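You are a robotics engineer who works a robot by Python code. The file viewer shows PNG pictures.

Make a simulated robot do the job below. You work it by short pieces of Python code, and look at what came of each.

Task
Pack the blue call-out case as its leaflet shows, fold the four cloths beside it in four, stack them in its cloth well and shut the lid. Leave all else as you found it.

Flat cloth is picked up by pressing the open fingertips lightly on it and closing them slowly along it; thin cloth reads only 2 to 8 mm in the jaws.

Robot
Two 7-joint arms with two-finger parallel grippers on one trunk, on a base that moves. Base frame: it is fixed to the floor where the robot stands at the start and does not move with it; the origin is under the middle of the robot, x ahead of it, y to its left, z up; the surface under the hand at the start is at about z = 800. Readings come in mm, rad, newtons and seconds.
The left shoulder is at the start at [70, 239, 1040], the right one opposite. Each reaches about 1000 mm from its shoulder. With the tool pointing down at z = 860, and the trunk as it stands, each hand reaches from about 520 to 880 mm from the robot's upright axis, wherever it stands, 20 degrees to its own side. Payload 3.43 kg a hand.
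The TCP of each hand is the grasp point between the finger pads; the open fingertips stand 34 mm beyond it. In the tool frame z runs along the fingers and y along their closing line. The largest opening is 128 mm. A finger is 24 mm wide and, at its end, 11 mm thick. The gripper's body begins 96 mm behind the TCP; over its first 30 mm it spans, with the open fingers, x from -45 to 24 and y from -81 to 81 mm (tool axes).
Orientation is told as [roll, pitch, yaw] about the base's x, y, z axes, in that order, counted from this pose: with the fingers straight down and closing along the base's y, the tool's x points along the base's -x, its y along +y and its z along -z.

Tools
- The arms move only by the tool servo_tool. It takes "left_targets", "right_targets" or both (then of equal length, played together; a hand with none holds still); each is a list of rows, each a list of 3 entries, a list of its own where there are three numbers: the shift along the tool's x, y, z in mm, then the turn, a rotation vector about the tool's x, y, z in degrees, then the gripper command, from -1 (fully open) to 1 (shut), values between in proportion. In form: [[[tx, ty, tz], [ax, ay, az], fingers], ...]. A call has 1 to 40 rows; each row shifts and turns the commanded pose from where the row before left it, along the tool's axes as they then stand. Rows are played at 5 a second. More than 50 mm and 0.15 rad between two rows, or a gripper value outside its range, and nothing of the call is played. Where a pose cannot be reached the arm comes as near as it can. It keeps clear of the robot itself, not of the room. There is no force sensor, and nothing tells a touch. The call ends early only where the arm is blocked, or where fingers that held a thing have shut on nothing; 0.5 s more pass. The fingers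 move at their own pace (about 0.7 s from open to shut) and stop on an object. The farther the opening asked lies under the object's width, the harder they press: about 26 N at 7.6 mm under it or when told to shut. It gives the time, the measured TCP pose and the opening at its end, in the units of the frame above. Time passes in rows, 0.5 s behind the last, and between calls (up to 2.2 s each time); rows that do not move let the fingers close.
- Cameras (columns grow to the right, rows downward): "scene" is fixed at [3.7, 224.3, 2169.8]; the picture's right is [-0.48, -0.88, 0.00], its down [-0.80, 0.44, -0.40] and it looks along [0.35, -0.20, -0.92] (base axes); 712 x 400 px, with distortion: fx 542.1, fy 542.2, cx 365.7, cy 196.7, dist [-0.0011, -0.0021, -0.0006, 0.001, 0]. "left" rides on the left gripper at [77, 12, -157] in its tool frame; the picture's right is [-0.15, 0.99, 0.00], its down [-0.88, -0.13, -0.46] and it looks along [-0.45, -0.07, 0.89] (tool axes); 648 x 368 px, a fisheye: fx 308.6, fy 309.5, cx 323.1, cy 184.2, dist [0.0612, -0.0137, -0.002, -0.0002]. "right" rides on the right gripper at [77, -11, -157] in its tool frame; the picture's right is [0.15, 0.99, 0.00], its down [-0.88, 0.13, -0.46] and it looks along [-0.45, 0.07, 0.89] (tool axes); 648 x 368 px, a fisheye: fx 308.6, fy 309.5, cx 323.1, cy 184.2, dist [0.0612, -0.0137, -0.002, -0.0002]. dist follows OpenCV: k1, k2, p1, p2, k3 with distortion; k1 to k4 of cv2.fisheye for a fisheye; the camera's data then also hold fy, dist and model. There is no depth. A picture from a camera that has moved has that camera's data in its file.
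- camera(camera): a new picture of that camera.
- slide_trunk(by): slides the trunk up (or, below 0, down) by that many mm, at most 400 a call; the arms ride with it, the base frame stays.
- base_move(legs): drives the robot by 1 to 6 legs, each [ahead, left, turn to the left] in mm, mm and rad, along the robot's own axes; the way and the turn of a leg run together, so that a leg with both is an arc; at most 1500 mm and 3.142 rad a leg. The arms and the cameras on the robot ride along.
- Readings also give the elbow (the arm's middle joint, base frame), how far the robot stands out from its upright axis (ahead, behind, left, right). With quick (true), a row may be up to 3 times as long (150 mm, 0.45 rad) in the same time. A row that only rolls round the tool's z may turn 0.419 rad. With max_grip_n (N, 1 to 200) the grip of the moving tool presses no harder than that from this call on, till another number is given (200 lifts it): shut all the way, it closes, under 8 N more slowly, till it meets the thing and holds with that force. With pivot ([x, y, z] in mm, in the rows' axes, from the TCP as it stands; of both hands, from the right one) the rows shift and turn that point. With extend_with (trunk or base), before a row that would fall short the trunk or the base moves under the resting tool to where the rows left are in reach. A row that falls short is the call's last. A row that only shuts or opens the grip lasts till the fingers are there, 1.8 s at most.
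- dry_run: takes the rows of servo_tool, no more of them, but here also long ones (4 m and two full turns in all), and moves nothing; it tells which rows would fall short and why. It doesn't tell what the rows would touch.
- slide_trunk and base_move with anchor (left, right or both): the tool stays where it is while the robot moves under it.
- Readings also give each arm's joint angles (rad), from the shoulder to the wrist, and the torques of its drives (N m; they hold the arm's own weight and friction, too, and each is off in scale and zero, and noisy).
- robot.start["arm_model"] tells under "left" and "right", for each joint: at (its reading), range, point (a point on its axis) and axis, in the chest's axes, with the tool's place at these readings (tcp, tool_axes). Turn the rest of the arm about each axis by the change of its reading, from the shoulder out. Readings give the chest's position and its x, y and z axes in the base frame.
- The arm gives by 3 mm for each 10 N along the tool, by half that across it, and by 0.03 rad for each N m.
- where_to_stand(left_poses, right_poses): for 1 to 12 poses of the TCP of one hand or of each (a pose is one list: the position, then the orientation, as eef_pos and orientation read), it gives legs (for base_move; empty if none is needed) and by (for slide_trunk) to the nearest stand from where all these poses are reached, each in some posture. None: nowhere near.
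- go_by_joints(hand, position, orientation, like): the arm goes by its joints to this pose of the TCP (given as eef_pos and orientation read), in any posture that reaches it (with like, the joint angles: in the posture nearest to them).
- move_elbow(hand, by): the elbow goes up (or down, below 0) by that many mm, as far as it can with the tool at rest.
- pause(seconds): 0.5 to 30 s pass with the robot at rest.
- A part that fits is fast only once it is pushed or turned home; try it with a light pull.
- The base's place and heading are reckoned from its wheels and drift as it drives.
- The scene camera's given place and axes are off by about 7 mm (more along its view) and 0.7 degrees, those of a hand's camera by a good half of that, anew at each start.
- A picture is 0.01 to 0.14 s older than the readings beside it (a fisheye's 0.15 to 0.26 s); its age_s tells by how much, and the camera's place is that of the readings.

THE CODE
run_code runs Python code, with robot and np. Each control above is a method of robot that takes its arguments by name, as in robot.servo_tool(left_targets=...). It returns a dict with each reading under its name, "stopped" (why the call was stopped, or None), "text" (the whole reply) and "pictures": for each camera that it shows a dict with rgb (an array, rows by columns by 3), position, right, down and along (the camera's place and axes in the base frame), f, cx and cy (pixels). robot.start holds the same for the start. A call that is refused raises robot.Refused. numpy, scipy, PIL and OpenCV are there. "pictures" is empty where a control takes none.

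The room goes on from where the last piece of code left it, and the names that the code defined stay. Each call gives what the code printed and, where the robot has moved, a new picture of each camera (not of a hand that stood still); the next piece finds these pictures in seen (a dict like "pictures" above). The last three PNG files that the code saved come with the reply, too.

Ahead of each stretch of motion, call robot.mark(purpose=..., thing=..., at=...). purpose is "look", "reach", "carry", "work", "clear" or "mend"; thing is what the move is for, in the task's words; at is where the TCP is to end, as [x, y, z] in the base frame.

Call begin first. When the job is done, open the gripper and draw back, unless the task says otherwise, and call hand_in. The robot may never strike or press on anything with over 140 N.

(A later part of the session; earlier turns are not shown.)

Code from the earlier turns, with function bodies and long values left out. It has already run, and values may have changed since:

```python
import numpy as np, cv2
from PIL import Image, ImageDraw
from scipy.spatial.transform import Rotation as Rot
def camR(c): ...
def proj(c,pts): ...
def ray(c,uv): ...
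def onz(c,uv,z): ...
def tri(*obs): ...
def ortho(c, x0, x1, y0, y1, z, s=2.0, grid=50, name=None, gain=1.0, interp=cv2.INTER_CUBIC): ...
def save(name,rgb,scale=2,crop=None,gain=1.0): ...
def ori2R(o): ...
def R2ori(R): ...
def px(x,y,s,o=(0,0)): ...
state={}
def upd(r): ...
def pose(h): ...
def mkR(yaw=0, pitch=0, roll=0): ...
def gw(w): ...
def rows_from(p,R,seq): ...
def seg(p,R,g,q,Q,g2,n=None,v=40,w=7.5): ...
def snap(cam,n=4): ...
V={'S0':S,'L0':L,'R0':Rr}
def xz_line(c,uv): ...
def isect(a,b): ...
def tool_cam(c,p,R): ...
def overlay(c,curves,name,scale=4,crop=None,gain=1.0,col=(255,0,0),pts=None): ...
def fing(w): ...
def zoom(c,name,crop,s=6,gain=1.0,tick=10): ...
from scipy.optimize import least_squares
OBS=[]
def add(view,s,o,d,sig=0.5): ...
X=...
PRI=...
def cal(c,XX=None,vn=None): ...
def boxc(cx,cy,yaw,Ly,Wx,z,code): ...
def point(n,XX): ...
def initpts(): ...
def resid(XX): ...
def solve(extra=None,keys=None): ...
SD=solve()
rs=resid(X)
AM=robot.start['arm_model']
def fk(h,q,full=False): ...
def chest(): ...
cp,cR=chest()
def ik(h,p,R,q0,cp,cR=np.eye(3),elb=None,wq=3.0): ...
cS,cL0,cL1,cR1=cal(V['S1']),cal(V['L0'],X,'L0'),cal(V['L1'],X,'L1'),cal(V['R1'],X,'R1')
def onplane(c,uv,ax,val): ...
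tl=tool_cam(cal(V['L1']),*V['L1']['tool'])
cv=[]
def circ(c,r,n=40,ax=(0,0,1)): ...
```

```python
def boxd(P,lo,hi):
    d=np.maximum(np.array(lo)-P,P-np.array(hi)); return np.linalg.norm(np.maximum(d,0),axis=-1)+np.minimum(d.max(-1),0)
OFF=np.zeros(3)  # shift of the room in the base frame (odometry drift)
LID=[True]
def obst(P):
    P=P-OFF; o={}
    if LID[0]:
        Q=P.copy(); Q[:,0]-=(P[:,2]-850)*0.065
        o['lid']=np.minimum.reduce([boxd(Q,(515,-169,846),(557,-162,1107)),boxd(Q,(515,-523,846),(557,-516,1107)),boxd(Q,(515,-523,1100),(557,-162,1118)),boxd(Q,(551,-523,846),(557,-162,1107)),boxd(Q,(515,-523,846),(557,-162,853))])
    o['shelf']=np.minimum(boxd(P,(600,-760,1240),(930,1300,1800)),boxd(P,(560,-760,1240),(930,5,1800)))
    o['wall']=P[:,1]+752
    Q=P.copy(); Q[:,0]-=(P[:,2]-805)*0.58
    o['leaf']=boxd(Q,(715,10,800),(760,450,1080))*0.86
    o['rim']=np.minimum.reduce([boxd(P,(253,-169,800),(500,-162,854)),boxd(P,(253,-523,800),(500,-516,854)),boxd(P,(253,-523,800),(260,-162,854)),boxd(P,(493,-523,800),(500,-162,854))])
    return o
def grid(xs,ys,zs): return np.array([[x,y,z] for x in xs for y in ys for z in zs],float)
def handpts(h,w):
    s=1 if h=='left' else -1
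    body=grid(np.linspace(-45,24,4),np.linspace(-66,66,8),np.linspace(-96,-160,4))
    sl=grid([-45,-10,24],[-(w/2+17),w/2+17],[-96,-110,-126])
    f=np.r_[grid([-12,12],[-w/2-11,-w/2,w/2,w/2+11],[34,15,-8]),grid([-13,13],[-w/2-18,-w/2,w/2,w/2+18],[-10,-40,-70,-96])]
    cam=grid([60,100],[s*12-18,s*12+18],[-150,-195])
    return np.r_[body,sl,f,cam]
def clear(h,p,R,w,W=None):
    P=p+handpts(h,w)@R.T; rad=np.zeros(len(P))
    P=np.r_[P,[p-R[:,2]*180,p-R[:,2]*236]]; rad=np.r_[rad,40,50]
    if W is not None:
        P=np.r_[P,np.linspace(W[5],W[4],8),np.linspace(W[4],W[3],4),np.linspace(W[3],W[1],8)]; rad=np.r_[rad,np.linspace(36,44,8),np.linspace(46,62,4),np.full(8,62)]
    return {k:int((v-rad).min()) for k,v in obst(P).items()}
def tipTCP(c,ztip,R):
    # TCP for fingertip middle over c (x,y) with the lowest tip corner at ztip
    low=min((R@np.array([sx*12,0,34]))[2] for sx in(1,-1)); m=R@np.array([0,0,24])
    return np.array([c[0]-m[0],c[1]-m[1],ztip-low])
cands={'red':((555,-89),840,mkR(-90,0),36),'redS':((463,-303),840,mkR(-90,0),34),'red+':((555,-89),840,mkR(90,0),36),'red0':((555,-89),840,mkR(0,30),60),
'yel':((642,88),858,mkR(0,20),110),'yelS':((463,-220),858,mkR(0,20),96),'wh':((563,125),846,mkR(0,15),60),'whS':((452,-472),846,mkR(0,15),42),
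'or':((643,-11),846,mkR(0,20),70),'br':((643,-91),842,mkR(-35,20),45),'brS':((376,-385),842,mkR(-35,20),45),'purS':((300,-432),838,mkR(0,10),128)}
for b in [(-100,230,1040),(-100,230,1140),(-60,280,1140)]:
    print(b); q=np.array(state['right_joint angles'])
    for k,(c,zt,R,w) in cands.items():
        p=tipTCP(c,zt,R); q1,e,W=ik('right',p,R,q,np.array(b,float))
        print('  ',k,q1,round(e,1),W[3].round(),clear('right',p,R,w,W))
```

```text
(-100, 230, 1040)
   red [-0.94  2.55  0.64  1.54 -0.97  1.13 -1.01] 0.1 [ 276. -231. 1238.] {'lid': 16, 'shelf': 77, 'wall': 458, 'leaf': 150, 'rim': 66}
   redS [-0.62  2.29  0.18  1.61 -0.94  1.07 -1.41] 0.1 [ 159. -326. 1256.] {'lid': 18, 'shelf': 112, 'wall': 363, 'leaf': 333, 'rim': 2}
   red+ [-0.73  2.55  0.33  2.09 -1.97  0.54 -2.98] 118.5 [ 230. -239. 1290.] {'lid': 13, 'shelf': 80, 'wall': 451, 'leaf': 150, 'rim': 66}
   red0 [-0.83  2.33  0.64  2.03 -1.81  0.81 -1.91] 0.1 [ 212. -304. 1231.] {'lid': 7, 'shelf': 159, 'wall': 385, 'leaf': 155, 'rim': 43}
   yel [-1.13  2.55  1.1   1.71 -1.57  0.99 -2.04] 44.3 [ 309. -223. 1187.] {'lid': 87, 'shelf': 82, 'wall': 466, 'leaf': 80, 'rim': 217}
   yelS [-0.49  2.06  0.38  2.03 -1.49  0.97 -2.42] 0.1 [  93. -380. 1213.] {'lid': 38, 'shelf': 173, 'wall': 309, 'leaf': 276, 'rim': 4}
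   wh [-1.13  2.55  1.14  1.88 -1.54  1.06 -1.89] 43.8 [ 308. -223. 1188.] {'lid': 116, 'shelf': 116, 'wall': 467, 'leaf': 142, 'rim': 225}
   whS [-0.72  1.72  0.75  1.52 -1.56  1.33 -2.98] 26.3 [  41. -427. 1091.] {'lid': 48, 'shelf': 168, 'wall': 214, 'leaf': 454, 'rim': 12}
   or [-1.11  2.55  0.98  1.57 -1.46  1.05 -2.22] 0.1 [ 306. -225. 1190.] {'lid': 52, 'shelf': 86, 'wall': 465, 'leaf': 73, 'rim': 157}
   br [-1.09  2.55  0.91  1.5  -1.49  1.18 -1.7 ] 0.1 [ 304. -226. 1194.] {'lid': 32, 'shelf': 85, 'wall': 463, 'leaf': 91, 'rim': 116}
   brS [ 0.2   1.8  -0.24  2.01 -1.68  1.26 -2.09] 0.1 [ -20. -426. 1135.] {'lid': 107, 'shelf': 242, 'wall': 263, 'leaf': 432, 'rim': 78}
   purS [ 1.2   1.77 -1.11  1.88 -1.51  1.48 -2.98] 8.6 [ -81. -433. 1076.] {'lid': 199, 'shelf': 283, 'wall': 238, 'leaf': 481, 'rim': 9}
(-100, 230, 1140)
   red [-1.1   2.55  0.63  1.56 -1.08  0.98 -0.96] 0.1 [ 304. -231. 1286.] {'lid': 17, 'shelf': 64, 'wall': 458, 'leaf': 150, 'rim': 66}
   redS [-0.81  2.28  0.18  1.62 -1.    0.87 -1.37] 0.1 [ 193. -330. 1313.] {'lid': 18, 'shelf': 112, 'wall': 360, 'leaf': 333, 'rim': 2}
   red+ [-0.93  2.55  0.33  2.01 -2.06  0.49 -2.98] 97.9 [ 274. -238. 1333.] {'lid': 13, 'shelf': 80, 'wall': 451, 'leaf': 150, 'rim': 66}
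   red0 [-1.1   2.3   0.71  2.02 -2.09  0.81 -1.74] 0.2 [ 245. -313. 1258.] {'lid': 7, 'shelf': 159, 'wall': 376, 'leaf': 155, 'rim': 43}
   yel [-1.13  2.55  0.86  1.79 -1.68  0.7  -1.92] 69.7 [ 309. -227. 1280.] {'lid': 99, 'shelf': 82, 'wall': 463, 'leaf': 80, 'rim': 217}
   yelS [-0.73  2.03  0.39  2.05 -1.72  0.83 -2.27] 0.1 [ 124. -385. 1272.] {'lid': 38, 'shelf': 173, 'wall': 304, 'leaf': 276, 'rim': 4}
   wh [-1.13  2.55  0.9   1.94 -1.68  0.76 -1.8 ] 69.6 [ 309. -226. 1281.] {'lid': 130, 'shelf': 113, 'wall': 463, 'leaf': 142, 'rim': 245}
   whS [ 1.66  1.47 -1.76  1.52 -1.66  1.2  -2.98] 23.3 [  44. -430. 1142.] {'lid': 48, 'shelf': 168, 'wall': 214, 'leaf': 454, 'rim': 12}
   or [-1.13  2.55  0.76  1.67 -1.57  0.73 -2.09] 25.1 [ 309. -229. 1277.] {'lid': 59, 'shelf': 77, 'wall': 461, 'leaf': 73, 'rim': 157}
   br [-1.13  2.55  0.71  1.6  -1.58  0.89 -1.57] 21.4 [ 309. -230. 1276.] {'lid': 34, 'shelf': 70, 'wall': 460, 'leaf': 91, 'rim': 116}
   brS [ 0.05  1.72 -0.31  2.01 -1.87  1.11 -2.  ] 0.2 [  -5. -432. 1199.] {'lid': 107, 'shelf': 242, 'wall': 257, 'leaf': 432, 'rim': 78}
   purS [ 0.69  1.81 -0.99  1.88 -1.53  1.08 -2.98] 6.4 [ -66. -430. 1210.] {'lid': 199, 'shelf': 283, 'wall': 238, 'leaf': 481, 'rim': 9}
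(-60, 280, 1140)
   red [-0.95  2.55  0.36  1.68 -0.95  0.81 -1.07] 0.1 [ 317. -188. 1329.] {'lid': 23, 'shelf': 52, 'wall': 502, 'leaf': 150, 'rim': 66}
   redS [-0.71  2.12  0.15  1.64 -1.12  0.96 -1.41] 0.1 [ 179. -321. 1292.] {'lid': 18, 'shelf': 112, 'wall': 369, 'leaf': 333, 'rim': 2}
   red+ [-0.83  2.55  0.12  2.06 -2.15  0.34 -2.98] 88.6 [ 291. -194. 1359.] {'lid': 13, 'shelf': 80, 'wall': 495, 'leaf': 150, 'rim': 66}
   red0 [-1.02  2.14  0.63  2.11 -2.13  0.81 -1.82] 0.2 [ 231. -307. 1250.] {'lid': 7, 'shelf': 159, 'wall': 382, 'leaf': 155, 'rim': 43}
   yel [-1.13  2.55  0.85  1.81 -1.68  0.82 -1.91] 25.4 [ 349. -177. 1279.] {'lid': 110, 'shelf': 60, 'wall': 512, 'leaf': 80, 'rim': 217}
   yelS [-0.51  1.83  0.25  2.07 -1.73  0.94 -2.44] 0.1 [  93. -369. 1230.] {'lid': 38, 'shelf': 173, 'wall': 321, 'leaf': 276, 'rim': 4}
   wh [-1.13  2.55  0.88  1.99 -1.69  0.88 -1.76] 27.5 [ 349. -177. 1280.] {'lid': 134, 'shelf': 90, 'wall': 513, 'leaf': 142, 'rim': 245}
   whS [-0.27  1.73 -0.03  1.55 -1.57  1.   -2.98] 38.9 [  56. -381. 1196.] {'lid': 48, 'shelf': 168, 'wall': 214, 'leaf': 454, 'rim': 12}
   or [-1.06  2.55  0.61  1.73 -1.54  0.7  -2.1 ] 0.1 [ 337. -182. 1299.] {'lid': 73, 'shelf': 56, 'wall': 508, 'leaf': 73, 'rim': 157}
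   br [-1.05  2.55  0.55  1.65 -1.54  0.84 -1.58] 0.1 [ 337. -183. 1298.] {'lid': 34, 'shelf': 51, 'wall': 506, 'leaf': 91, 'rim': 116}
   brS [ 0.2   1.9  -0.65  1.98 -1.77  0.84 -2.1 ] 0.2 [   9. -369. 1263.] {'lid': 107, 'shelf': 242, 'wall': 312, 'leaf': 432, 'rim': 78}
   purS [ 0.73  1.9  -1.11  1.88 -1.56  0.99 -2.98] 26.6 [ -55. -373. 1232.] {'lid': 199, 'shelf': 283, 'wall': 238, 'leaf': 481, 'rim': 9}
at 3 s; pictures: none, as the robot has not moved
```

```python
def track(h,seq,q,cp,cR=np.eye(3),off=np.zeros(3)):
    out=[]
    for p,R,g in seq:
        q,e,W=ik(h,np.asarray(p)+off,R,q,cp,cR,wq=1.0); out.append((q,e,W-off))
    return out
p0,R0l=V['L0']['tool']
o=track('left',seg(p0,R0l,-1,[500,70,1075],mkR(18,50),-1,n=14),np.array(robot.start['left_joint angles']),cp,cR,np.array([-3,2,2]))
print(o[-1][0],o[-1][2][3],state['left_joint angles'],state['left_elbow'])
cands={'red':((555,-89),840,mkR(-90,10),36),'redS':((463,-303),840,mkR(-90,10),34),
'yel':((642,88),858,mkR(0,20),110),'yelS':((463,-220),858,mkR(0,20),96),'wh':((563,125),846,mkR(-20,15),60),'whS':((452,-472),846,mkR(-45,15),42),
'or':((643,-11),846,mkR(-20,20),70),'orS':((452,-385),846,mkR(-45,20),50),'gr':((536,33),840,mkR(-20,10),70),'grS':((376,-472),840,mkR(-45,10),60),'br':((643,-91),842,mkR(-35,20),45),'brS':((376,-385),842,mkR(-35,20),45),'pur':((599,-25),838,mkR(-90,5),50),'purS':((300,-432),838,mkR(-90,5),40)}
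for b in [(-100,230,1040),(-100,180,1100)]:
    print(b); q=np.array([1.9,0.5,-1.3,1.8,-1.1,1.5,-1.0])
    for k,(c,zt,R,w) in cands.items():
        p=tipTCP(c,zt,R); q1,e,W=ik('right',p,R,q,np.array(b,float))
        print('  ',k,q1,round(e,1),W[3].round(),clear('right',p,R,w,W))
```

```text
[ 2.25  0.31 -1.62  2.28 -1.66  1.82 -0.95] [ 397.74  336.76 1300.71] [2.347, 0.302, -1.712, 2.285, -1.634, 1.71, -0.939] [372.0, 336.0, 1330.0]
(-100, 230, 1040)
   red [ 1.77  0.73 -1.72  1.56 -1.54  1.69 -0.76] 0.0 [ 302. -268. 1106.] {'lid': 24, 'shelf': 82, 'wall': 421, 'leaf': 150, 'rim': 64}
   redS [ 1.75  1.19 -1.64  1.69 -1.64  1.75 -1.08] 0.0 [ 155. -392. 1075.] {'lid': 18, 'shelf': 113, 'wall': 297, 'leaf': 333, 'rim': 2}
   yel [ 1.78  0.5  -1.7   1.54 -1.69  1.37 -2.08] 0.1 [ 351. -183. 1119.] {'lid': 66, 'shelf': 82, 'wall': 506, 'leaf': 80, 'rim': 182}
   yelS [ 1.72  1.32 -1.53  2.03 -1.68  1.45 -2.43] 0.1 [ 102. -414. 1064.] {'lid': 38, 'shelf': 173, 'wall': 275, 'leaf': 276, 'rim': 4}
   wh [ 1.79  0.44 -1.7   1.7  -1.64  1.52 -1.54] 0.0 [ 360. -160. 1124.] {'lid': 92, 'shelf': 114, 'wall': 530, 'leaf': 130, 'rim': 188}
   whS [ 1.74  1.4  -1.59  1.5  -1.75  1.55 -2.27] 0.1 [  70. -424. 1059.] {'lid': 30, 'shelf': 152, 'wall': 224, 'leaf': 453, 'rim': 8}
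   or [ 1.78  0.61 -1.74  1.55 -1.73  1.42 -1.84] 0.0 [ 329. -228. 1114.] {'lid': 47, 'shelf': 86, 'wall': 462, 'leaf': 61, 'rim': 153}
   orS [ 1.73  1.4  -1.59  1.8  -1.83  1.57 -1.97] 0.1 [  70. -424. 1058.] {'lid': 27, 'shelf': 168, 'wall': 265, 'leaf': 388, 'rim': 5}
   gr [ 1.75  0.66 -1.66  1.79 -1.59  1.55 -1.66] 0.0 [ 321. -242. 1105.] {'lid': 82, 'shelf': 104, 'wall': 447, 'leaf': 148, 'rim': 148}
   grS [ 1.69  1.54 -1.52  1.62 -1.69  1.63 -2.29] 0.1 [  11. -435. 1049.] {'lid': 100, 'shelf': 203, 'wall': 216, 'leaf': 480, 'rim': 5}
   br [ 1.78  0.69 -1.77  1.5  -1.75  1.47 -1.72] 0.0 [ 310. -256. 1110.] {'lid': 20, 'shelf': 90, 'wall': 433, 'leaf': 91, 'rim': 116}
   brS [ 1.68  1.6  -1.51  2.01 -1.8   1.54 -2.14] 0.1 [ -14. -437. 1046.] {'lid': 107, 'shelf': 242, 'wall': 253, 'leaf': 432, 'rim': 78}
   pur [ 1.75  0.58 -1.7   1.37 -1.48  1.63 -0.79] 0.0 [ 337. -216. 1104.] {'lid': 24, 'shelf': 81, 'wall': 473, 'leaf': 87, 'rim': 139}
   purS [ 1.68  1.64 -1.49  1.82 -1.62  1.77 -1.41] 0.0 [ -31. -437. 1045.] {'lid': 164, 'shelf': 241, 'wall': 253, 'leaf': 507, 'rim': 9}
(-100, 180, 1100)
   red [ 1.69  0.65 -1.75  1.58 -1.58  1.61 -0.65] 0.0 [ 326. -291. 1140.] {'lid': 15, 'shelf': 82, 'wall': 399, 'leaf': 150, 'rim': 64}
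   redS [ 1.66  1.14 -1.68  1.79 -1.67  1.64 -0.93] 0.0 [ 174. -433. 1118.] {'lid': 18, 'shelf': 113, 'wall': 256, 'leaf': 333, 'rim': 2}
   yel [ 1.71  0.4  -1.76  1.52 -1.75  1.29 -1.98] 0.1 [ 371. -194. 1155.] {'lid': 55, 'shelf': 82, 'wall': 495, 'leaf': 80, 'rim': 217}
   yelS [ 1.65  1.26 -1.63  2.12 -1.81  1.35 -2.25] 0.1 [ 130. -454. 1114.] {'lid': 38, 'shelf': 173, 'wall': 235, 'leaf': 276, 'rim': 4}
   wh [ 1.72  0.33 -1.76  1.65 -1.7   1.44 -1.46] 0.0 [ 379. -165. 1157.] {'lid': 82, 'shelf': 105, 'wall': 525, 'leaf': 130, 'rim': 224}
   whS [ 1.64  1.4  -1.64  1.65 -1.78  1.44 -2.1 ] 0.1 [  70. -474. 1108.] {'lid': 30, 'shelf': 152, 'wall': 215, 'leaf': 453, 'rim': 8}
   or [ 1.71  0.52 -1.8   1.54 -1.79  1.35 -1.73] 0.0 [ 351. -243. 1150.] {'lid': 35, 'shelf': 86, 'wall': 446, 'leaf': 61, 'rim': 153}
   orS [ 1.65  1.37 -1.66  1.92 -1.9   1.48 -1.79] 0.1 [  85. -470. 1108.] {'lid': 27, 'shelf': 168, 'wall': 219, 'leaf': 388, 'rim': 5}
   gr [ 1.69  0.55 -1.72  1.78 -1.67  1.46 -1.56] 0.0 [ 347. -254. 1141.] {'lid': 68, 'shelf': 104, 'wall': 435, 'leaf': 148, 'rim': 148}
   grS [ 1.61  1.55 -1.6   1.78 -1.71  1.49 -2.12] 0.1 [   9. -485. 1103.] {'lid': 100, 'shelf': 203, 'wall': 205, 'leaf': 480, 'rim': 5}
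   br [ 1.71  0.61 -1.81  1.52 -1.8   1.4  -1.59] 0.0 [ 333. -277. 1146.] {'lid': 9, 'shelf': 90, 'wall': 412, 'leaf': 91, 'rim': 116}
   brS [ 1.6   1.57 -1.6   2.13 -1.9   1.43 -1.95] 0.1 [   1. -486. 1102.] {'lid': 107, 'shelf': 242, 'wall': 204, 'leaf': 432, 'rim': 78}
   pur [ 1.67  0.5  -1.73  1.38 -1.52  1.54 -0.7 ] 0.0 [ 356. -236. 1136.] {'lid': 12, 'shelf': 81, 'wall': 453, 'leaf': 87, 'rim': 139}
   purS [ 1.6   1.64 -1.58  1.97 -1.65  1.62 -1.25] 0.1 [ -29. -487. 1102.] {'lid': 164, 'shelf': 241, 'wall': 203, 'leaf': 507, 'rim': 9}
at 3 s; pictures: none, as the robot has not moved
```

```python
robot.mark(purpose='reach',thing='red box of the kit (stand for packing the case)',at=[271,-235,1036])
r=upd(robot.base_move(legs=[[-100,240,0]]))
print(r['text'])
```

```text
time_s: 5.2
left_eef_pos: [399.2, 311.5, 1075.7]
left_orientation: [0.0, -0.873, 0.311]
left_width: 127.9
left_joint angles: [2.347, 0.304, -1.712, 2.286, -1.634, 1.71, -0.939]
left_joint torques: [15.67, -3.48, 6.24, -5.62, -0.43, 0.2, 0.21]
left_elbow: [273.0, 576.0, 1330.0]
right_eef_pos: [270.0, -234.4, 1037.0]
right_orientation: [0.002, 0.002, -0.002]
right_width: 127.9
right_joint angles: [0.148, 1.963, 0.25, 2.096, -1.026, 1.7, -2.562]
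right_joint torques: [5.28, 19.22, 8.85, -3.29, -0.35, 0.19, -0.09]
right_elbow: [-25.0, -392.0, 1214.0]
trunk travel left (down, up): [-520.0, 420.0]
robot x, y, heading: [-100.7, 245.9, -0.01]
stands out: [550.0, 300.0, 410.0, 720.0]
chest position: [-96.9, 239.6, 1039.7]
chest axes: [[1.0, -0.0027, -0.0022], [0.0027, 1.0, 0.001], [0.0022, -0.001, 1.0]]
at 5 s; pictures: scene, right, left
```

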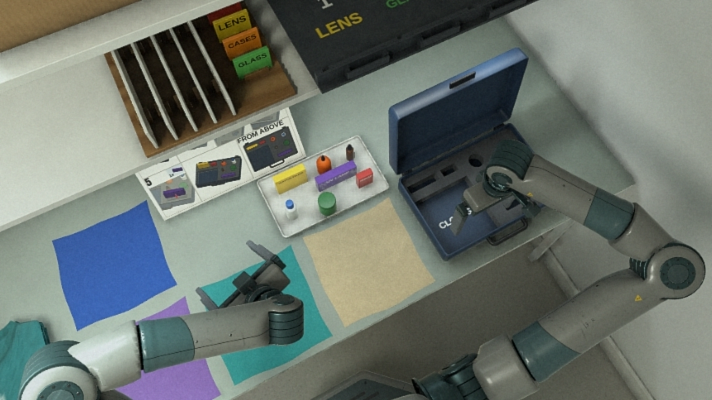

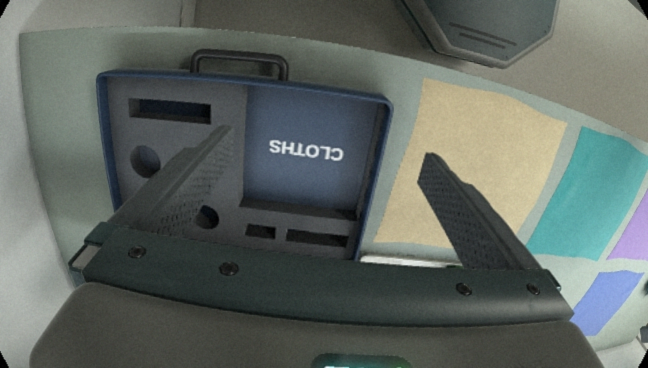

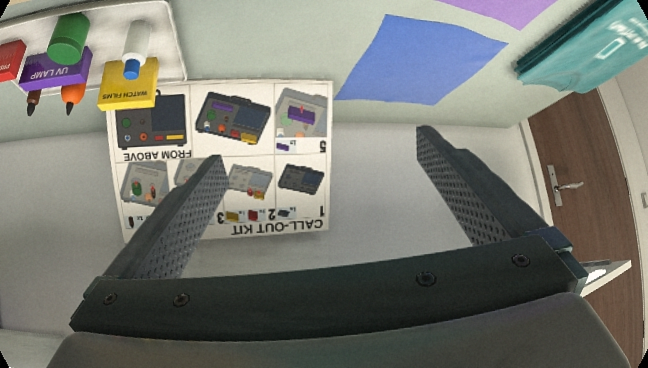

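```python
from scipy.ndimage import map_coordinates, gaussian_filter1d
STAND=['b1']
def take(name,cam,n=4):
    c=snap(cam,n); c['cam']=cam
    if cam!='scene':
        c['tool']=pose(cam); c['w']=state[cam+'_width']; c['stand']=STAND[0]
        X['v.'+name]=np.zeros(6); PRI['v.'+name]=(np.zeros(6),np.array([.6,.6,.6,.1,.1,.1]))
    V[name]=c; return c
def newstand(k,init=None):
    STAND[0]=k; X[k]=np.zeros(3) if init is None else np.array(init,float); PRI[k]=(X[k].copy(),np.array([10,10,1.]))
newstand('b1')
def standT(k,XX=None):
    e=(XX or X)[k]; return Rot.from_euler('z',e[2],degrees=True).as_matrix(),np.array([e[0],e[1],0])
PIV=np.array([450,-100,0.])
def toW(p,R=None,k=None,XX=None):
    A,t=standT(k or STAND[0],XX); q=(np.asarray(p,float)-PIV)@A.T+PIV+t
    return q if R is None else (q,A@R)
def toB(p,R=None,k=None):
    A,t=standT(k or STAND[0]); q=(np.asarray(p,float)-PIV-t)@A+PIV
    return q if R is None else (q,A.T@R)
_cal0=cal
def calw(vn,XX=None):
    c=V[vn]; d=_cal0(c,XX,vn)
    if 'stand' in c:
        A,t=standT(c['stand'],XX); d['position']=toW(d['position'],None,c['stand'],XX)
        for k in('right','down','along'): d[k]=A@d[k]
    return d
def calt(vn,XX=None): return tool_cam(_cal0(V[vn],XX),*V[vn]['tool'])
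def gmask(vn):
    c=calt(vn); w=V[vn].get('w',128); m=np.zeros((368,648),np.uint8)
    def hull(P):
        P=np.asarray(P); D=np.concatenate([np.linspace(a,b,6) for a in P for b in P]); uv=proj(c,D); cv2.fillConvexPoly(m,cv2.convexHull(uv.astype(np.int32)),1)
    for s in(1,-1):
        hull(grid([-13,13],[s*(w/2+.5),s*(w/2+12)],[35,-10])); hull(grid([-14,14],[s*(w/2+.5),s*(w/2+19)],[-8,-96])); hull(grid([-45,24],[s*(w/2-10),s*(w/2+17)],[-96,-120]))
    for y in range(-66,66,12): hull(grid([-45,24],[y,y+12],[-96,-150]))
    m[300:]=1
    return cv2.dilate(m,np.ones((5,5),np.uint8))
for k,d in dict(big=48,small=22,white=31,orange=41).items(): X['r.'+k]=np.array([d/2.])
X['gre']=np.array([536.3,33.4,22.5,859.4]); X['whi']=np.array([563,125,14.5,865,8,887.]); X['ora']=np.array([643,-11,19.5,855.]); X['bro']=np.array([643.5,-91.3,9.5,858.])
def line(a,b,n):
    t=np.linspace(0.12,0.88,n)[:,None]; return a+(b-a)*t,np.tile((b-a)/np.linalg.norm(b-a),(n,1))
def ring(x,y,z,r,n,t0=0,t1=2*np.pi):
    t=np.linspace(t0,t1,n,endpoint=False); return np.c_[x+r*np.cos(t),y+r*np.sin(t),np.full(n,z)],np.c_[-np.sin(t),np.cos(t),np.zeros(n)]
def sil(x,y,r,z0,z1,o,n=8):
    d=np.array([o[0]-x,o[1]-y]); D=np.linalg.norm(d); a0=np.arctan2(d[1],d[0]); da=np.arccos(min(1,r/D))
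    return [line(np.array([x+r*np.cos(a),y+r*np.sin(a),z0]),np.array([x+r*np.cos(a),y+r*np.sin(a),z1]),n) for a in(a0-da,a0+da)],a0,da
def boxcurves(q,zb,o):
    C={k:boxc(*q[:5],q[5],k) for k in('NR','NL','FL','FR')}; B={k:np.r_[v[:2],zb] for k,v in C.items()}; ks=list(C); out=[]; vis=[]
    cen=np.array([q[0],q[1],q[5]])
    for i in range(4):
        a,b=C[ks[i]],C[ks[(i+1)%4]]; nrm=(a+b)/2-cen; vis.append(np.dot(nrm,o-a)>0)
        out.append(line(a,b,int(np.clip(np.linalg.norm(a-b)/7,4,10)) if False else (9 if i%2==0 else 4)))
    for i in range(4):
        out.append(line(C[ks[i]],B[ks[i]],6)+(vis[i]!=vis[i-1],))
    for i in range(4):
        out.append(line(B[ks[i]],B[ks[(i+1)%4]],6 if i%2==0 else 3)+(vis[i],))
    return out
def curves(n,XX,o):
    zf=XX['zf'][0]; zb=XX['ztray'][0]
    if n in('big','small','white','orange'): out=[ring(*XX['f.'+n],zf,XX['r.'+n][0],20)]
    elif n in('spur','sred','syel'):
        P=[point(n+'.t'+k,XX) for k in('NR','NL','FL','FR')]; out=[line(P[i],P[(i+1)%4],9 if i%2==0 else 4) for i in range(4)]
    elif n[:3] in('red','pur','yel'): out=boxcurves(XX[n],zb,o)
    elif n[:3]=='gre':
        q=XX[n]; s,a0,da=sil(q[0],q[1],q[2],zb,q[3],o); out=s+[ring(q[0],q[1],q[3],q[2],24)]
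    elif n[:3]=='whi':
        q=XX[n]; s,a0,da=sil(q[0],q[1],q[2],zb,q[3],o); s2,_,_=sil(q[0],q[1],q[4],q[3]+4,q[5],o,5); out=s+s2+[ring(q[0],q[1],q[5],q[4],12)]
    elif n[:3] in('ora','bro'):
        q=XX[n]; s,a0,da=sil(q[0],q[1],q[2],zb,850,o,10); out=s+[ring(q[0],q[1],zb,q[2],8,a0-1,a0+1.2)]
    return np.concatenate([c[0] for c in out]),np.concatenate([c[1] for c in out]),np.concatenate([np.full(len(c[0]),c[2] if len(c)>2 else True) for c in out])
def solids():
    return {k:X[k] for k in PRESENT}
def occluded(P,o,skip,present):
    d=o-P; d/=np.linalg.norm(d,axis=1)[:,None]; S_=P[:,None]+d[:,None]*np.arange(2,160,2.)[None,:,None]; occ=np.zeros(len(P),bool)
    for k in present:
        if k==skip: continue
        q=X[k]
        if k[:3] in('red','pur','yel'): occ|=(boxd(S_,(q[0]-q[4]/2,q[1]-q[3]/2,800),(q[0]+q[4]/2,q[1]+q[3]/2,q[5]))<2.5).any(1)
        else:
            rr=np.hypot(S_[...,0]-q[0],S_[...,1]-q[1]); occ|=(((rr<q[2]+2.5)&(S_[...,2]<(862 if k[:3]=='gre' else 868)))|((rr<9)&(S_[...,2]<890)&(k[:3]!='gre'))).any(1)
    for lo,hi in[((253,-169,800),(500,-162,854)),((253,-523,800),(500,-516,854)),((253,-523,800),(260,-162,854)),((493,-523,800),(500,-162,854))]: occ|=(boxd(S_,lo,hi)<1.5).any(1)
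    return occ
def find_edges(c,P,T,ok,mask=None,rng=2.0,thr=5):
    uv=proj(c,P); t=proj(c,P+T*0.5)-uv; t/=np.linalg.norm(t,axis=1)[:,None]+1e-9; nr=np.c_[-t[:,1],t[:,0]]
    H,Wd=c['rgb'].shape[:2]; ok=ok&(uv[:,0]>4)&(uv[:,0]<Wd-5)&(uv[:,1]>4)&(uv[:,1]<H-5)
    if mask is not None: ok&=mask[np.clip(uv[:,1].astype(int),0,H-1),np.clip(uv[:,0].astype(int),0,Wd-1)]==0
    s=np.arange(-rng-1.5,rng+1.51,0.125); img=c['rgb'].astype(float)
    Q=uv[:,None,None]+nr[:,None,None]*s[None,:,None,None]+t[:,None,None]*np.array([-1,-.5,0,.5,1])[None,None,:,None]
    pr=np.stack([map_coordinates(img[...,k],[Q[...,1],Q[...,0]],order=1,mode='nearest').mean(-1) for k in range(3)],-1)
    g=np.linalg.norm(gaussian_filter1d(pr,4.5,axis=1,order=1),axis=-1)*8; g[:,np.abs(s)>rng]=0
    j=g.argmax(1); ok&=(np.abs(s[j])<rng-0.2)&(g.max(1)>thr)
    return np.where(ok)[0],(uv+nr*s[j][:,None])[ok],nr[ok]
EDG={}
def detect(vn,names,present=(),rng=2.0):
    c=calw(vn); o=np.asarray(c['position']); m=gmask(vn) if V[vn]['cam']!='scene' else None
    for n in names:
        P,T,ok=curves(n,X,o); ok=ok&~occluded(P,o,n,present)
        e=find_edges(c,P,T,ok,m,rng)
        if len(e[0])>2: EDG[(vn,n)]=e
        else: EDG.pop((vn,n),None)
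def eres(XX,keys=None):
    out=[]; cs={}
    for (vn,n),(i,uv,nr) in EDG.items():
        if keys is not None and (vn,n) not in keys: continue
        if vn not in cs: cs[vn]=calw(vn,XX)
        P=curves(n,XX,np.asarray(cs[vn]['position']))[0][i]
        out.append(((proj(cs[vn],P)-uv)*nr).sum(1)/0.6)
    return out
def resid(XX):
    out=[]; vs=set(o[1] for o in OBS); cs={v:calw(v,XX) for v in vs}
    for v in vs:
        ob=[o for o in OBS if o[1]==v]
        for tool in(False,True):
            oo=[o for o in ob if (o[0][:2] in('g.','s.'))==tool]
            if oo: out.append(((proj(calt(v,XX) if tool else cs[v],np.array([point(o[0],XX) for o in oo]))-np.array([o[2] for o in oo]))/np.array([o[3] for o in oo])[:,None]).ravel())
    return out
def showfit(vn,name,names,scale=4,crop=None,gain=1.5):
    c=calw(vn); pts=[EDG[(vn,n)][1] for n in names if (vn,n) in EDG]
    im=overlay(c,[],None,scale,crop,gain); o0=np.array(crop[:2] if crop else (0,0))
    for n in names:
        P,T,ok=curves(n,X,np.asarray(c['position']))
        for p_,t_ in zip(P[ok],T[ok]):
            uv=(proj(c,np.array([p_-t_*1.5,p_+t_*1.5]))-o0+0.5)*scale-0.5
            if np.abs(uv).max()<1e4: cv2.polylines(im,[np.round(uv*16).astype(np.int32)],False,(255,0,0),1,cv2.LINE_AA,4)
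    for q in pts:
        for u in (q-o0+0.5)*scale-0.5: cv2.circle(im,tuple(np.round(u*16).astype(int)),20,(0,255,0),-1,cv2.LINE_AA,4)
    if name: Image.fromarray(im).save(name)
    return im
take('R2','right');take('L2','left');take('S2','scene',6)
HOLES=['big','small','white','orange','spur','sred','syel']; ITEMS=['red','yel','pur','gre','whi','ora','bro']
showfit('R2','a.png',HOLES,5,(100,70,400,260)); showfit('L2','b.png',ITEMS,7,(0,0,200,130),1); showfit('S2','c.png',ITEMS,9,(250,130,400,240),1);
```

```text
at 5 s; pictures: a.png, b.png, c.png
```

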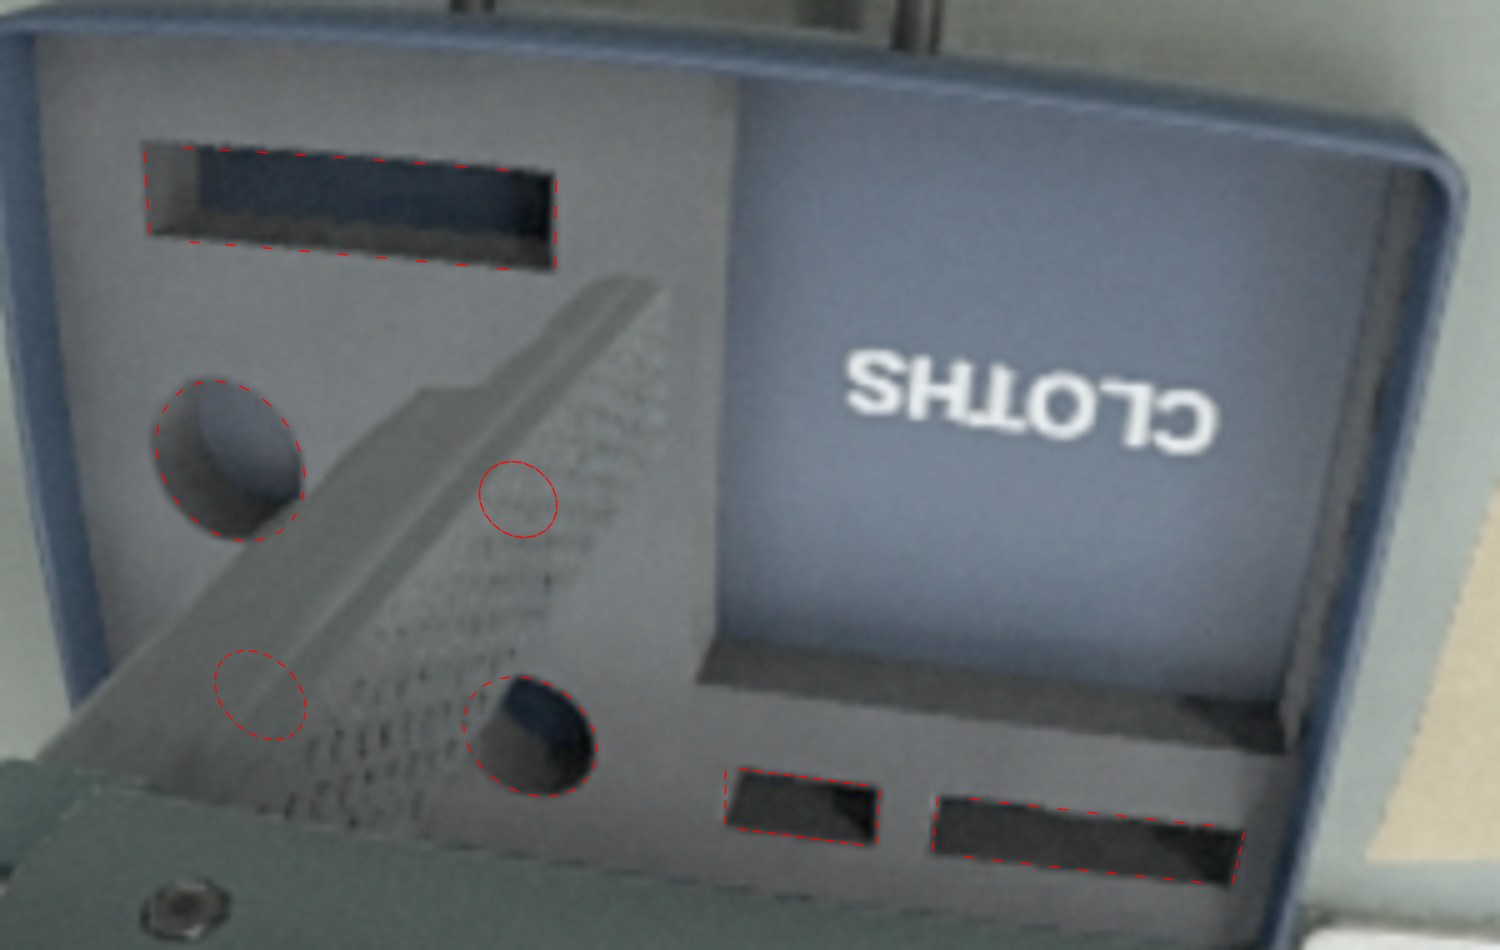

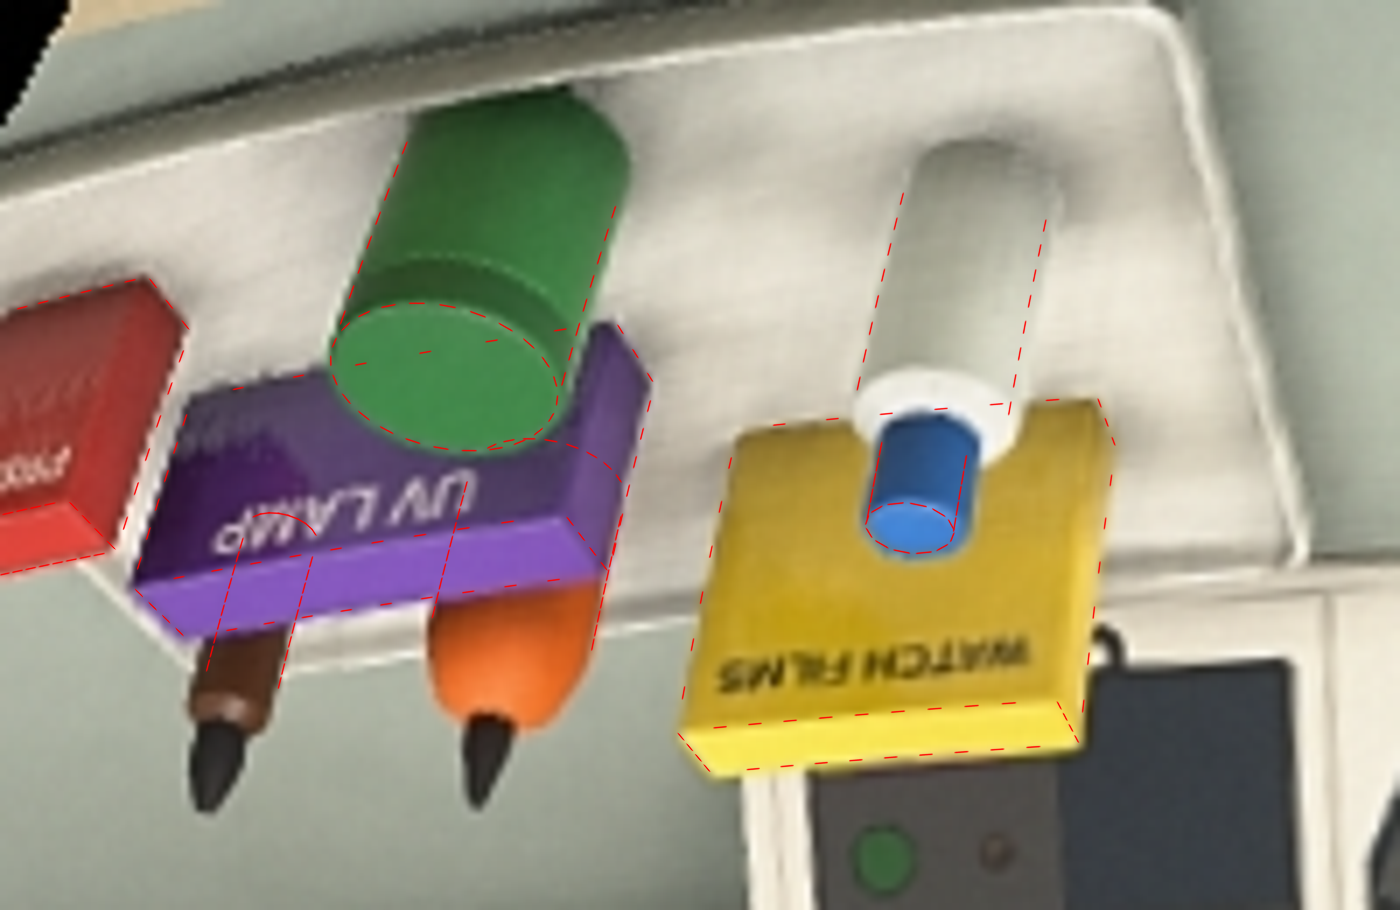

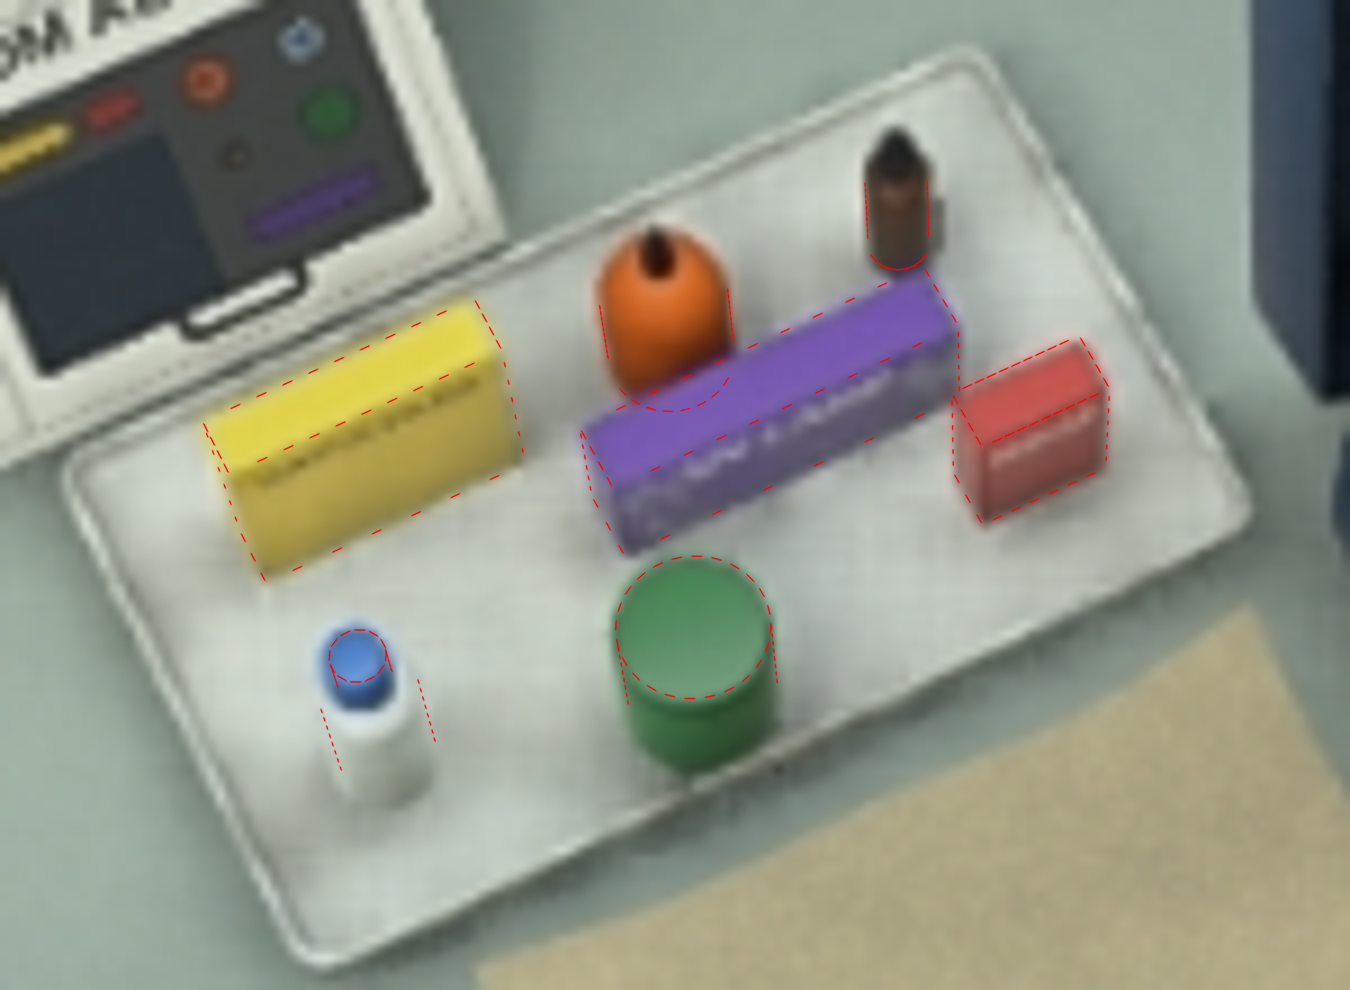

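```python
import time
V['L0']['w']=V['L1']['w']=V['R1']['w']=128
X['whi'][4]=9
for k in('gre','whi','ora','bro'): PRI[k]=(X[k].copy(),np.array([5,5,3,3,3,3.])[:len(X[k])])
def refit(n=2):
    global SD
    t=time.time()
    for it in range(n):
        for vn,(names,present) in USE.items(): detect(vn,names,present)
        SD=solve(eres)
    e=np.concatenate(eres(X)); print('edges',len(e),'rms px',np.sqrt(np.mean(e**2))*0.6,'t',time.time()-t)
def rep(keys):
    for k in keys: print(k,X[k],SD.get(k))
USE={'L0':(HOLES+ITEMS,ITEMS),'L1':(['yel','pur','ora','bro','whi'],ITEMS),'L2':(ITEMS,ITEMS),'R1':(HOLES+['gre','whi','yel','red'],ITEMS),'R2':(HOLES,()),'S2':(ITEMS,ITEMS),'S1':(HOLES,())}
refit()
rep(['left','right','scene','b1','zt','zf','ztray','cyaw']+ITEMS+['spur','sred','syel']+['f.'+k for k in HOLES[:4]]+['r.'+k for k in HOLES[:4]])
cp,cR=chest()
Rg=mkR(-91,10); pg=tipTCP(X['red'][:2],840,Rg); ppre=pg+[-10,15,95]
q0=np.array(state['right_joint angles'])
q1,e,W=ik('right',ppre,Rg,np.array([2.0,0.73,-1.9,1.56,-1.4,1.69,-0.76]),cp,cR); print(ppre,q1,e,W[3])
for t in np.linspace(0,1,9):
    p,R,pts,_=fk('right',q0+(q1-q0)*t,True); W=cp+pts@cR.T; print((cp+cR@p).round(),np.degrees(R2ori(cR@R)).round(),W[3].round(),clear('right',cp+cR@p,cR@R,128,W))
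```

```text
edges 1309 rms px 0.3163631129785784 t 27.46847677230835
left [ 2.19  0.51  3.77 -0.01  0.07 -0.12] [0.31 0.61 0.96 0.11 0.08 0.07]
right [-3.54  2.31 -0.22  0.16 -0.23  0.39] [0.35 0.63 0.99 0.12 0.09 0.08]
scene [-0.62 -0.49  3.52 -0.43  0.5  -0.04] [4.13 4.64 2.42 0.18 0.16 0.08]
b1 [ 0.76 -0.11  0.1 ] [0.88 0.92 0.11]
zt [800.31] [1.26]
zf [836.] [1.04]
ztray [805.02] [1.11]
cyaw [-0.03] [0.15]
red [554.89 -89.42  -1.63  43.06  19.37 860.95] [0.9  0.55 0.53 0.31 0.33 1.03]
yel [643.49  88.72  -1.3   87.    19.94 882.97] [1.09 0.69 0.3  0.3  0.33 0.99]
pur [599.44 -25.28  -1.02 115.53  23.12 854.93] [0.99 0.58 0.2  0.34 0.25 1.03]
gre [536.49  34.34  23.64 859.33] [0.93 0.61 0.12 0.96]
whi [564.41 125.9   15.27 865.     9.77 885.98] [1.01 0.68 0.19 3.   0.11 0.95]
ora [643.52 -11.28  19.78 855.  ] [1.18 0.62 0.15 3.  ]
bro [641.89 -91.36  10.62 858.  ] [1.12 0.62 0.14 3.  ]
spur [ 300.38 -432.52  117.8    25.56] [0.92 0.63 0.36 0.2 ]
sred [ 463.62 -303.57   45.11   21.73] [0.88 0.54 0.44 0.28]
syel [ 463.76 -220.46   89.09   21.47] [0.86 0.52 0.41 0.25]
f.big [ 376.22 -472.63] [0.93 0.66]
f.small [ 376.49 -384.71] [0.88 0.58]
f.white [ 452.16 -472.84] [0.95 0.68]
f.orange [ 452.47 -384.89] [0.9  0.58]
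r.big [24.68] [0.13]
r.small [11.68] [0.13]
r.white [16.54] [0.15]
r.orange [20.66] [0.14]
[544.97 -70.25 970.57] [ 2.03  0.69 -1.87  1.53 -1.35  1.71 -0.77] 0.004681003164400856 [ 287.61 -247.29 1185.99]
[ 267. -232. 1039.] [ 0. -0.  0.] [ -26. -390. 1215.] {'lid': 222, 'shelf': 243, 'wall': 299, 'leaf': 496, 'rim': 151}
[ 275. -263. 1000.] [  9.   1. -19.] [ -38. -415. 1144.] {'lid': 191, 'shelf': 237, 'wall': 275, 'leaf': 466, 'rim': 100}
[ 299. -266.  955.] [ 16.   8. -33.] [ -19. -426. 1077.] {'lid': 153, 'shelf': 225, 'wall': 264, 'leaf': 421, 'rim': 47}
[ 339. -243.  915.] [ 17.  16. -43.] [  27. -423. 1027.] {'lid': 116, 'shelf': 198, 'wall': 266, 'leaf': 361, 'rim': 21}
[ 386. -200.  890.] [ 14.  22. -51.] [  91. -408. 1002.] {'lid': 58, 'shelf': 164, 'wall': 281, 'leaf': 294, 'rim': 15}
[ 433. -150.  883.] [  6.  23. -60.] [ 161. -381. 1008.] {'lid': 3, 'shelf': 125, 'wall': 308, 'leaf': 233, 'rim': 0}
[ 475. -105.  893.] [ -1.  17. -69.] [ 224. -344. 1045.] {'lid': -20, 'shelf': 84, 'wall': 345, 'leaf': 187, 'rim': 29}
[512. -76. 920.] [ -4.   5. -79.] [ 269. -299. 1107.] {'lid': 23, 'shelf': 39, 'wall': 391, 'leaf': 162, 'rim': 72}
[545. -70. 971.] [  0. -10. -91.] [ 288. -247. 1186.] {'lid': 63, 'shelf': -10, 'wall': 442, 'leaf': 160, 'rim': 113}
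at 5 s; pictures: none, as the robot has not moved
```

```python
for ppre,Rp in [([400,-70,1060],mkR(-80,10)),([380,-60,1090],mkR(-70,10)),([420,-40,1080],mkR(-80,5))]:
    q1,e,W=ik('right',ppre,Rp,np.array([2.0,0.9,-1.7,1.8,-1.4,1.69,-0.9]),cp,cR); print(ppre,q1,e,W[3])
    for t in np.linspace(0,1,9):
        p,R,pts,_=fk('right',q0+(q1-q0)*t,True); W=cp+pts@cR.T; print('  ',(cp+cR@p).round(),np.degrees(R2ori(cR@R)).round(),W[3].round(),clear('right',cp+cR@p,cR@R,128,W))
```

```text
[400, -70, 1060] [ 2.19  0.87 -1.68  1.93 -1.18  1.9  -0.69] 0.017721216228049994 [ 215.33 -305.94 1211.46]
   [ 267. -232. 1039.] [ 0. -0.  0.] [ -26. -390. 1215.] {'lid': 222, 'shelf': 243, 'wall': 299, 'leaf': 496, 'rim': 151}
   [ 259. -252. 1012.] [  8.   1. -17.] [ -44. -412. 1154.] {'lid': 209, 'shelf': 249, 'wall': 277, 'leaf': 482, 'rim': 114}
   [ 268. -248.  984.] [ 13.   5. -29.] [ -33. -424. 1095.] {'lid': 186, 'shelf': 242, 'wall': 265, 'leaf': 454, 'rim': 78}
   [ 291. -226.  963.] [ 15.  11. -38.] [   3. -426. 1050.] {'lid': 155, 'shelf': 227, 'wall': 263, 'leaf': 415, 'rim': 54}
   [ 321. -190.  956.] [ 14.  16. -44.] [  57. -418. 1030.] {'lid': 118, 'shelf': 193, 'wall': 271, 'leaf': 374, 'rim': 51}
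   [ 350. -149.  964.] [  9.  16. -51.] [ 117. -401. 1038.] {'lid': 81, 'shelf': 154, 'wall': 288, 'leaf': 339, 'rim': 66}
   [ 374. -111.  985.] [  3.  12. -59.] [ 170. -376. 1075.] {'lid': 64, 'shelf': 123, 'wall': 313, 'leaf': 317, 'rim': 92}
   [ 391.  -83. 1017.] [ -1.   3. -68.] [ 206. -344. 1135.] {'lid': 78, 'shelf': 108, 'wall': 346, 'leaf': 311, 'rim': 136}
   [ 400.  -70. 1060.] [  0. -10. -80.] [ 215. -306. 1211.] {'lid': 100, 'shelf': 90, 'wall': 384, 'leaf': 322, 'rim': 185}
[380, -60, 1090] [ 2.23  0.87 -1.63  1.96 -1.13  1.93 -0.81] 0.015282723547180284 [ 207.72 -304.12 1224.97]
   [ 267. -232. 1039.] [ 0. -0.  0.] [ -26. -390. 1215.] {'lid': 222, 'shelf': 243, 'wall': 299, 'leaf': 496, 'rim': 151}
   [ 258. -250. 1016.] [  8.   0. -15.] [ -45. -412. 1153.] {'lid': 212, 'shelf': 252, 'wall': 277, 'leaf': 485, 'rim': 117}
   [ 266. -245.  990.] [ 14.   5. -26.] [ -34. -424. 1095.] {'lid': 192, 'shelf': 244, 'wall': 265, 'leaf': 460, 'rim': 84}
   [ 287. -221.  974.] [ 17.  10. -34.] [   4. -426. 1051.] {'lid': 162, 'shelf': 227, 'wall': 263, 'leaf': 424, 'rim': 64}
   [ 315. -185.  971.] [ 16.  14. -39.] [  58. -418. 1032.] {'lid': 127, 'shelf': 197, 'wall': 271, 'leaf': 387, 'rim': 64}
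   [ 342. -143.  984.] [ 12.  15. -44.] [ 118. -401. 1043.] {'lid': 95, 'shelf': 161, 'wall': 289, 'leaf': 357, 'rim': 82}
   [ 363. -105. 1010.] [  6.  11. -51.] [ 170. -375. 1083.] {'lid': 87, 'shelf': 134, 'wall': 314, 'leaf': 340, 'rim': 113}
   [ 376.  -75. 1045.] [  1.   3. -59.] [ 203. -343. 1147.] {'lid': 109, 'shelf': 109, 'wall': 347, 'leaf': 338, 'rim': 160}
   [ 380.  -60. 1090.] [  0. -10. -70.] [ 208. -304. 1225.] {'lid': 132, 'shelf': 97, 'wall': 385, 'leaf': 352, 'rim': 213}
[420, -40, 1080] [ 2.18  0.81 -1.65  1.82 -1.13  1.88 -0.71] 0.017180650341950095 [ 231.6  -286.79 1220.49]
   [ 267. -232. 1039.] [ 0. -0.  0.] [ -26. -390. 1215.] {'lid': 222, 'shelf': 243, 'wall': 299, 'leaf': 496, 'rim': 151}
   [ 263. -252. 1014.] [  9.   1. -17.] [ -43. -413. 1151.] {'lid': 206, 'shelf': 247, 'wall': 277, 'leaf': 480, 'rim': 114}
   [ 276. -248.  986.] [ 15.   6. -29.] [ -29. -425. 1090.] {'lid': 180, 'shelf': 236, 'wall': 265, 'leaf': 450, 'rim': 78}
   [ 303. -223.  967.] [ 18.  13. -37.] [  11. -425. 1045.] {'lid': 145, 'shelf': 217, 'wall': 264, 'leaf': 408, 'rim': 56}
   [ 336. -184.  963.] [ 17.  18. -44.] [  69. -416. 1025.] {'lid': 103, 'shelf': 179, 'wall': 274, 'leaf': 364, 'rim': 60}
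   [ 368. -138.  975.] [ 12.  20. -51.] [ 132. -396. 1035.] {'lid': 63, 'shelf': 134, 'wall': 294, 'leaf': 327, 'rim': 71}
   [394. -94. 999.] [  5.  17. -59.] [ 188. -366. 1075.] {'lid': 51, 'shelf': 99, 'wall': 323, 'leaf': 305, 'rim': 107}
   [ 411.  -60. 1035.] [ -0.   8. -68.] [ 223. -330. 1140.] {'lid': 83, 'shelf': 82, 'wall': 360, 'leaf': 299, 'rim': 160}
   [ 420.  -40. 1080.] [  0.  -5. -80.] [ 232. -287. 1220.] {'lid': 121, 'shelf': 62, 'wall': 403, 'leaf': 311, 'rim': 214}
at 5 s; pictures: none, as the robot has not moved
```

```python
ppre=[385,-65,1075]; Rp=mkR(-72,5)
q1,e,W=ik('right',ppre,Rp,np.array([2.1,0.9,-1.7,1.8,-1.2,1.69,-0.9]),cp,cR); print(q1,e)
robot.mark(purpose='reach',thing='red box of the kit',at=ppre)
r=upd(robot.go_by_joints(hand='right',position=ppre,orientation=R2ori(Rp).tolist(),like=q1.tolist()))
print(r['text'])
```

```text
[ 2.24  0.91 -1.69  1.94 -1.1   1.86 -0.83] 0.009356643954145639
time_s: 12.2
left_eef_pos: [399.6, 310.4, 1075.4]
left_orientation: [0.002, -0.873, 0.309]
left_width: 127.9
left_joint angles: [2.358, 0.298, -1.721, 2.286, -1.63, 1.7, -0.935]
left_joint torques: [16.51, -2.2, 6.12, -4.85, -0.37, 0.32, 0.2]
left_elbow: [271.0, 574.0, 1334.0]
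right_eef_pos: [385.0, -65.0, 1075.4]
right_orientation: [-0.003, -0.084, -1.253]
right_width: 127.9
right_joint angles: [2.253, 0.906, -1.695, 1.948, -1.087, 1.857, -0.829]
right_joint torques: [13.34, -8.6, 10.15, -3.93, -0.15, 0.22, 0.01]
right_elbow: [197.0, -317.0, 1220.0]
trunk travel left (down, up): [-520.0, 420.0]
robot x, y, heading: [-100.7, 245.8, -0.01]
stands out: [570.0, 300.0, 410.0, 630.0]
chest position: [-95.8, 239.5, 1040.2]
chest axes: [[1.0, -0.0028, -0.0033], [0.0028, 1.0, 0.001], [0.0033, -0.0011, 1.0]]
at 12 s; pictures: scene, right
```

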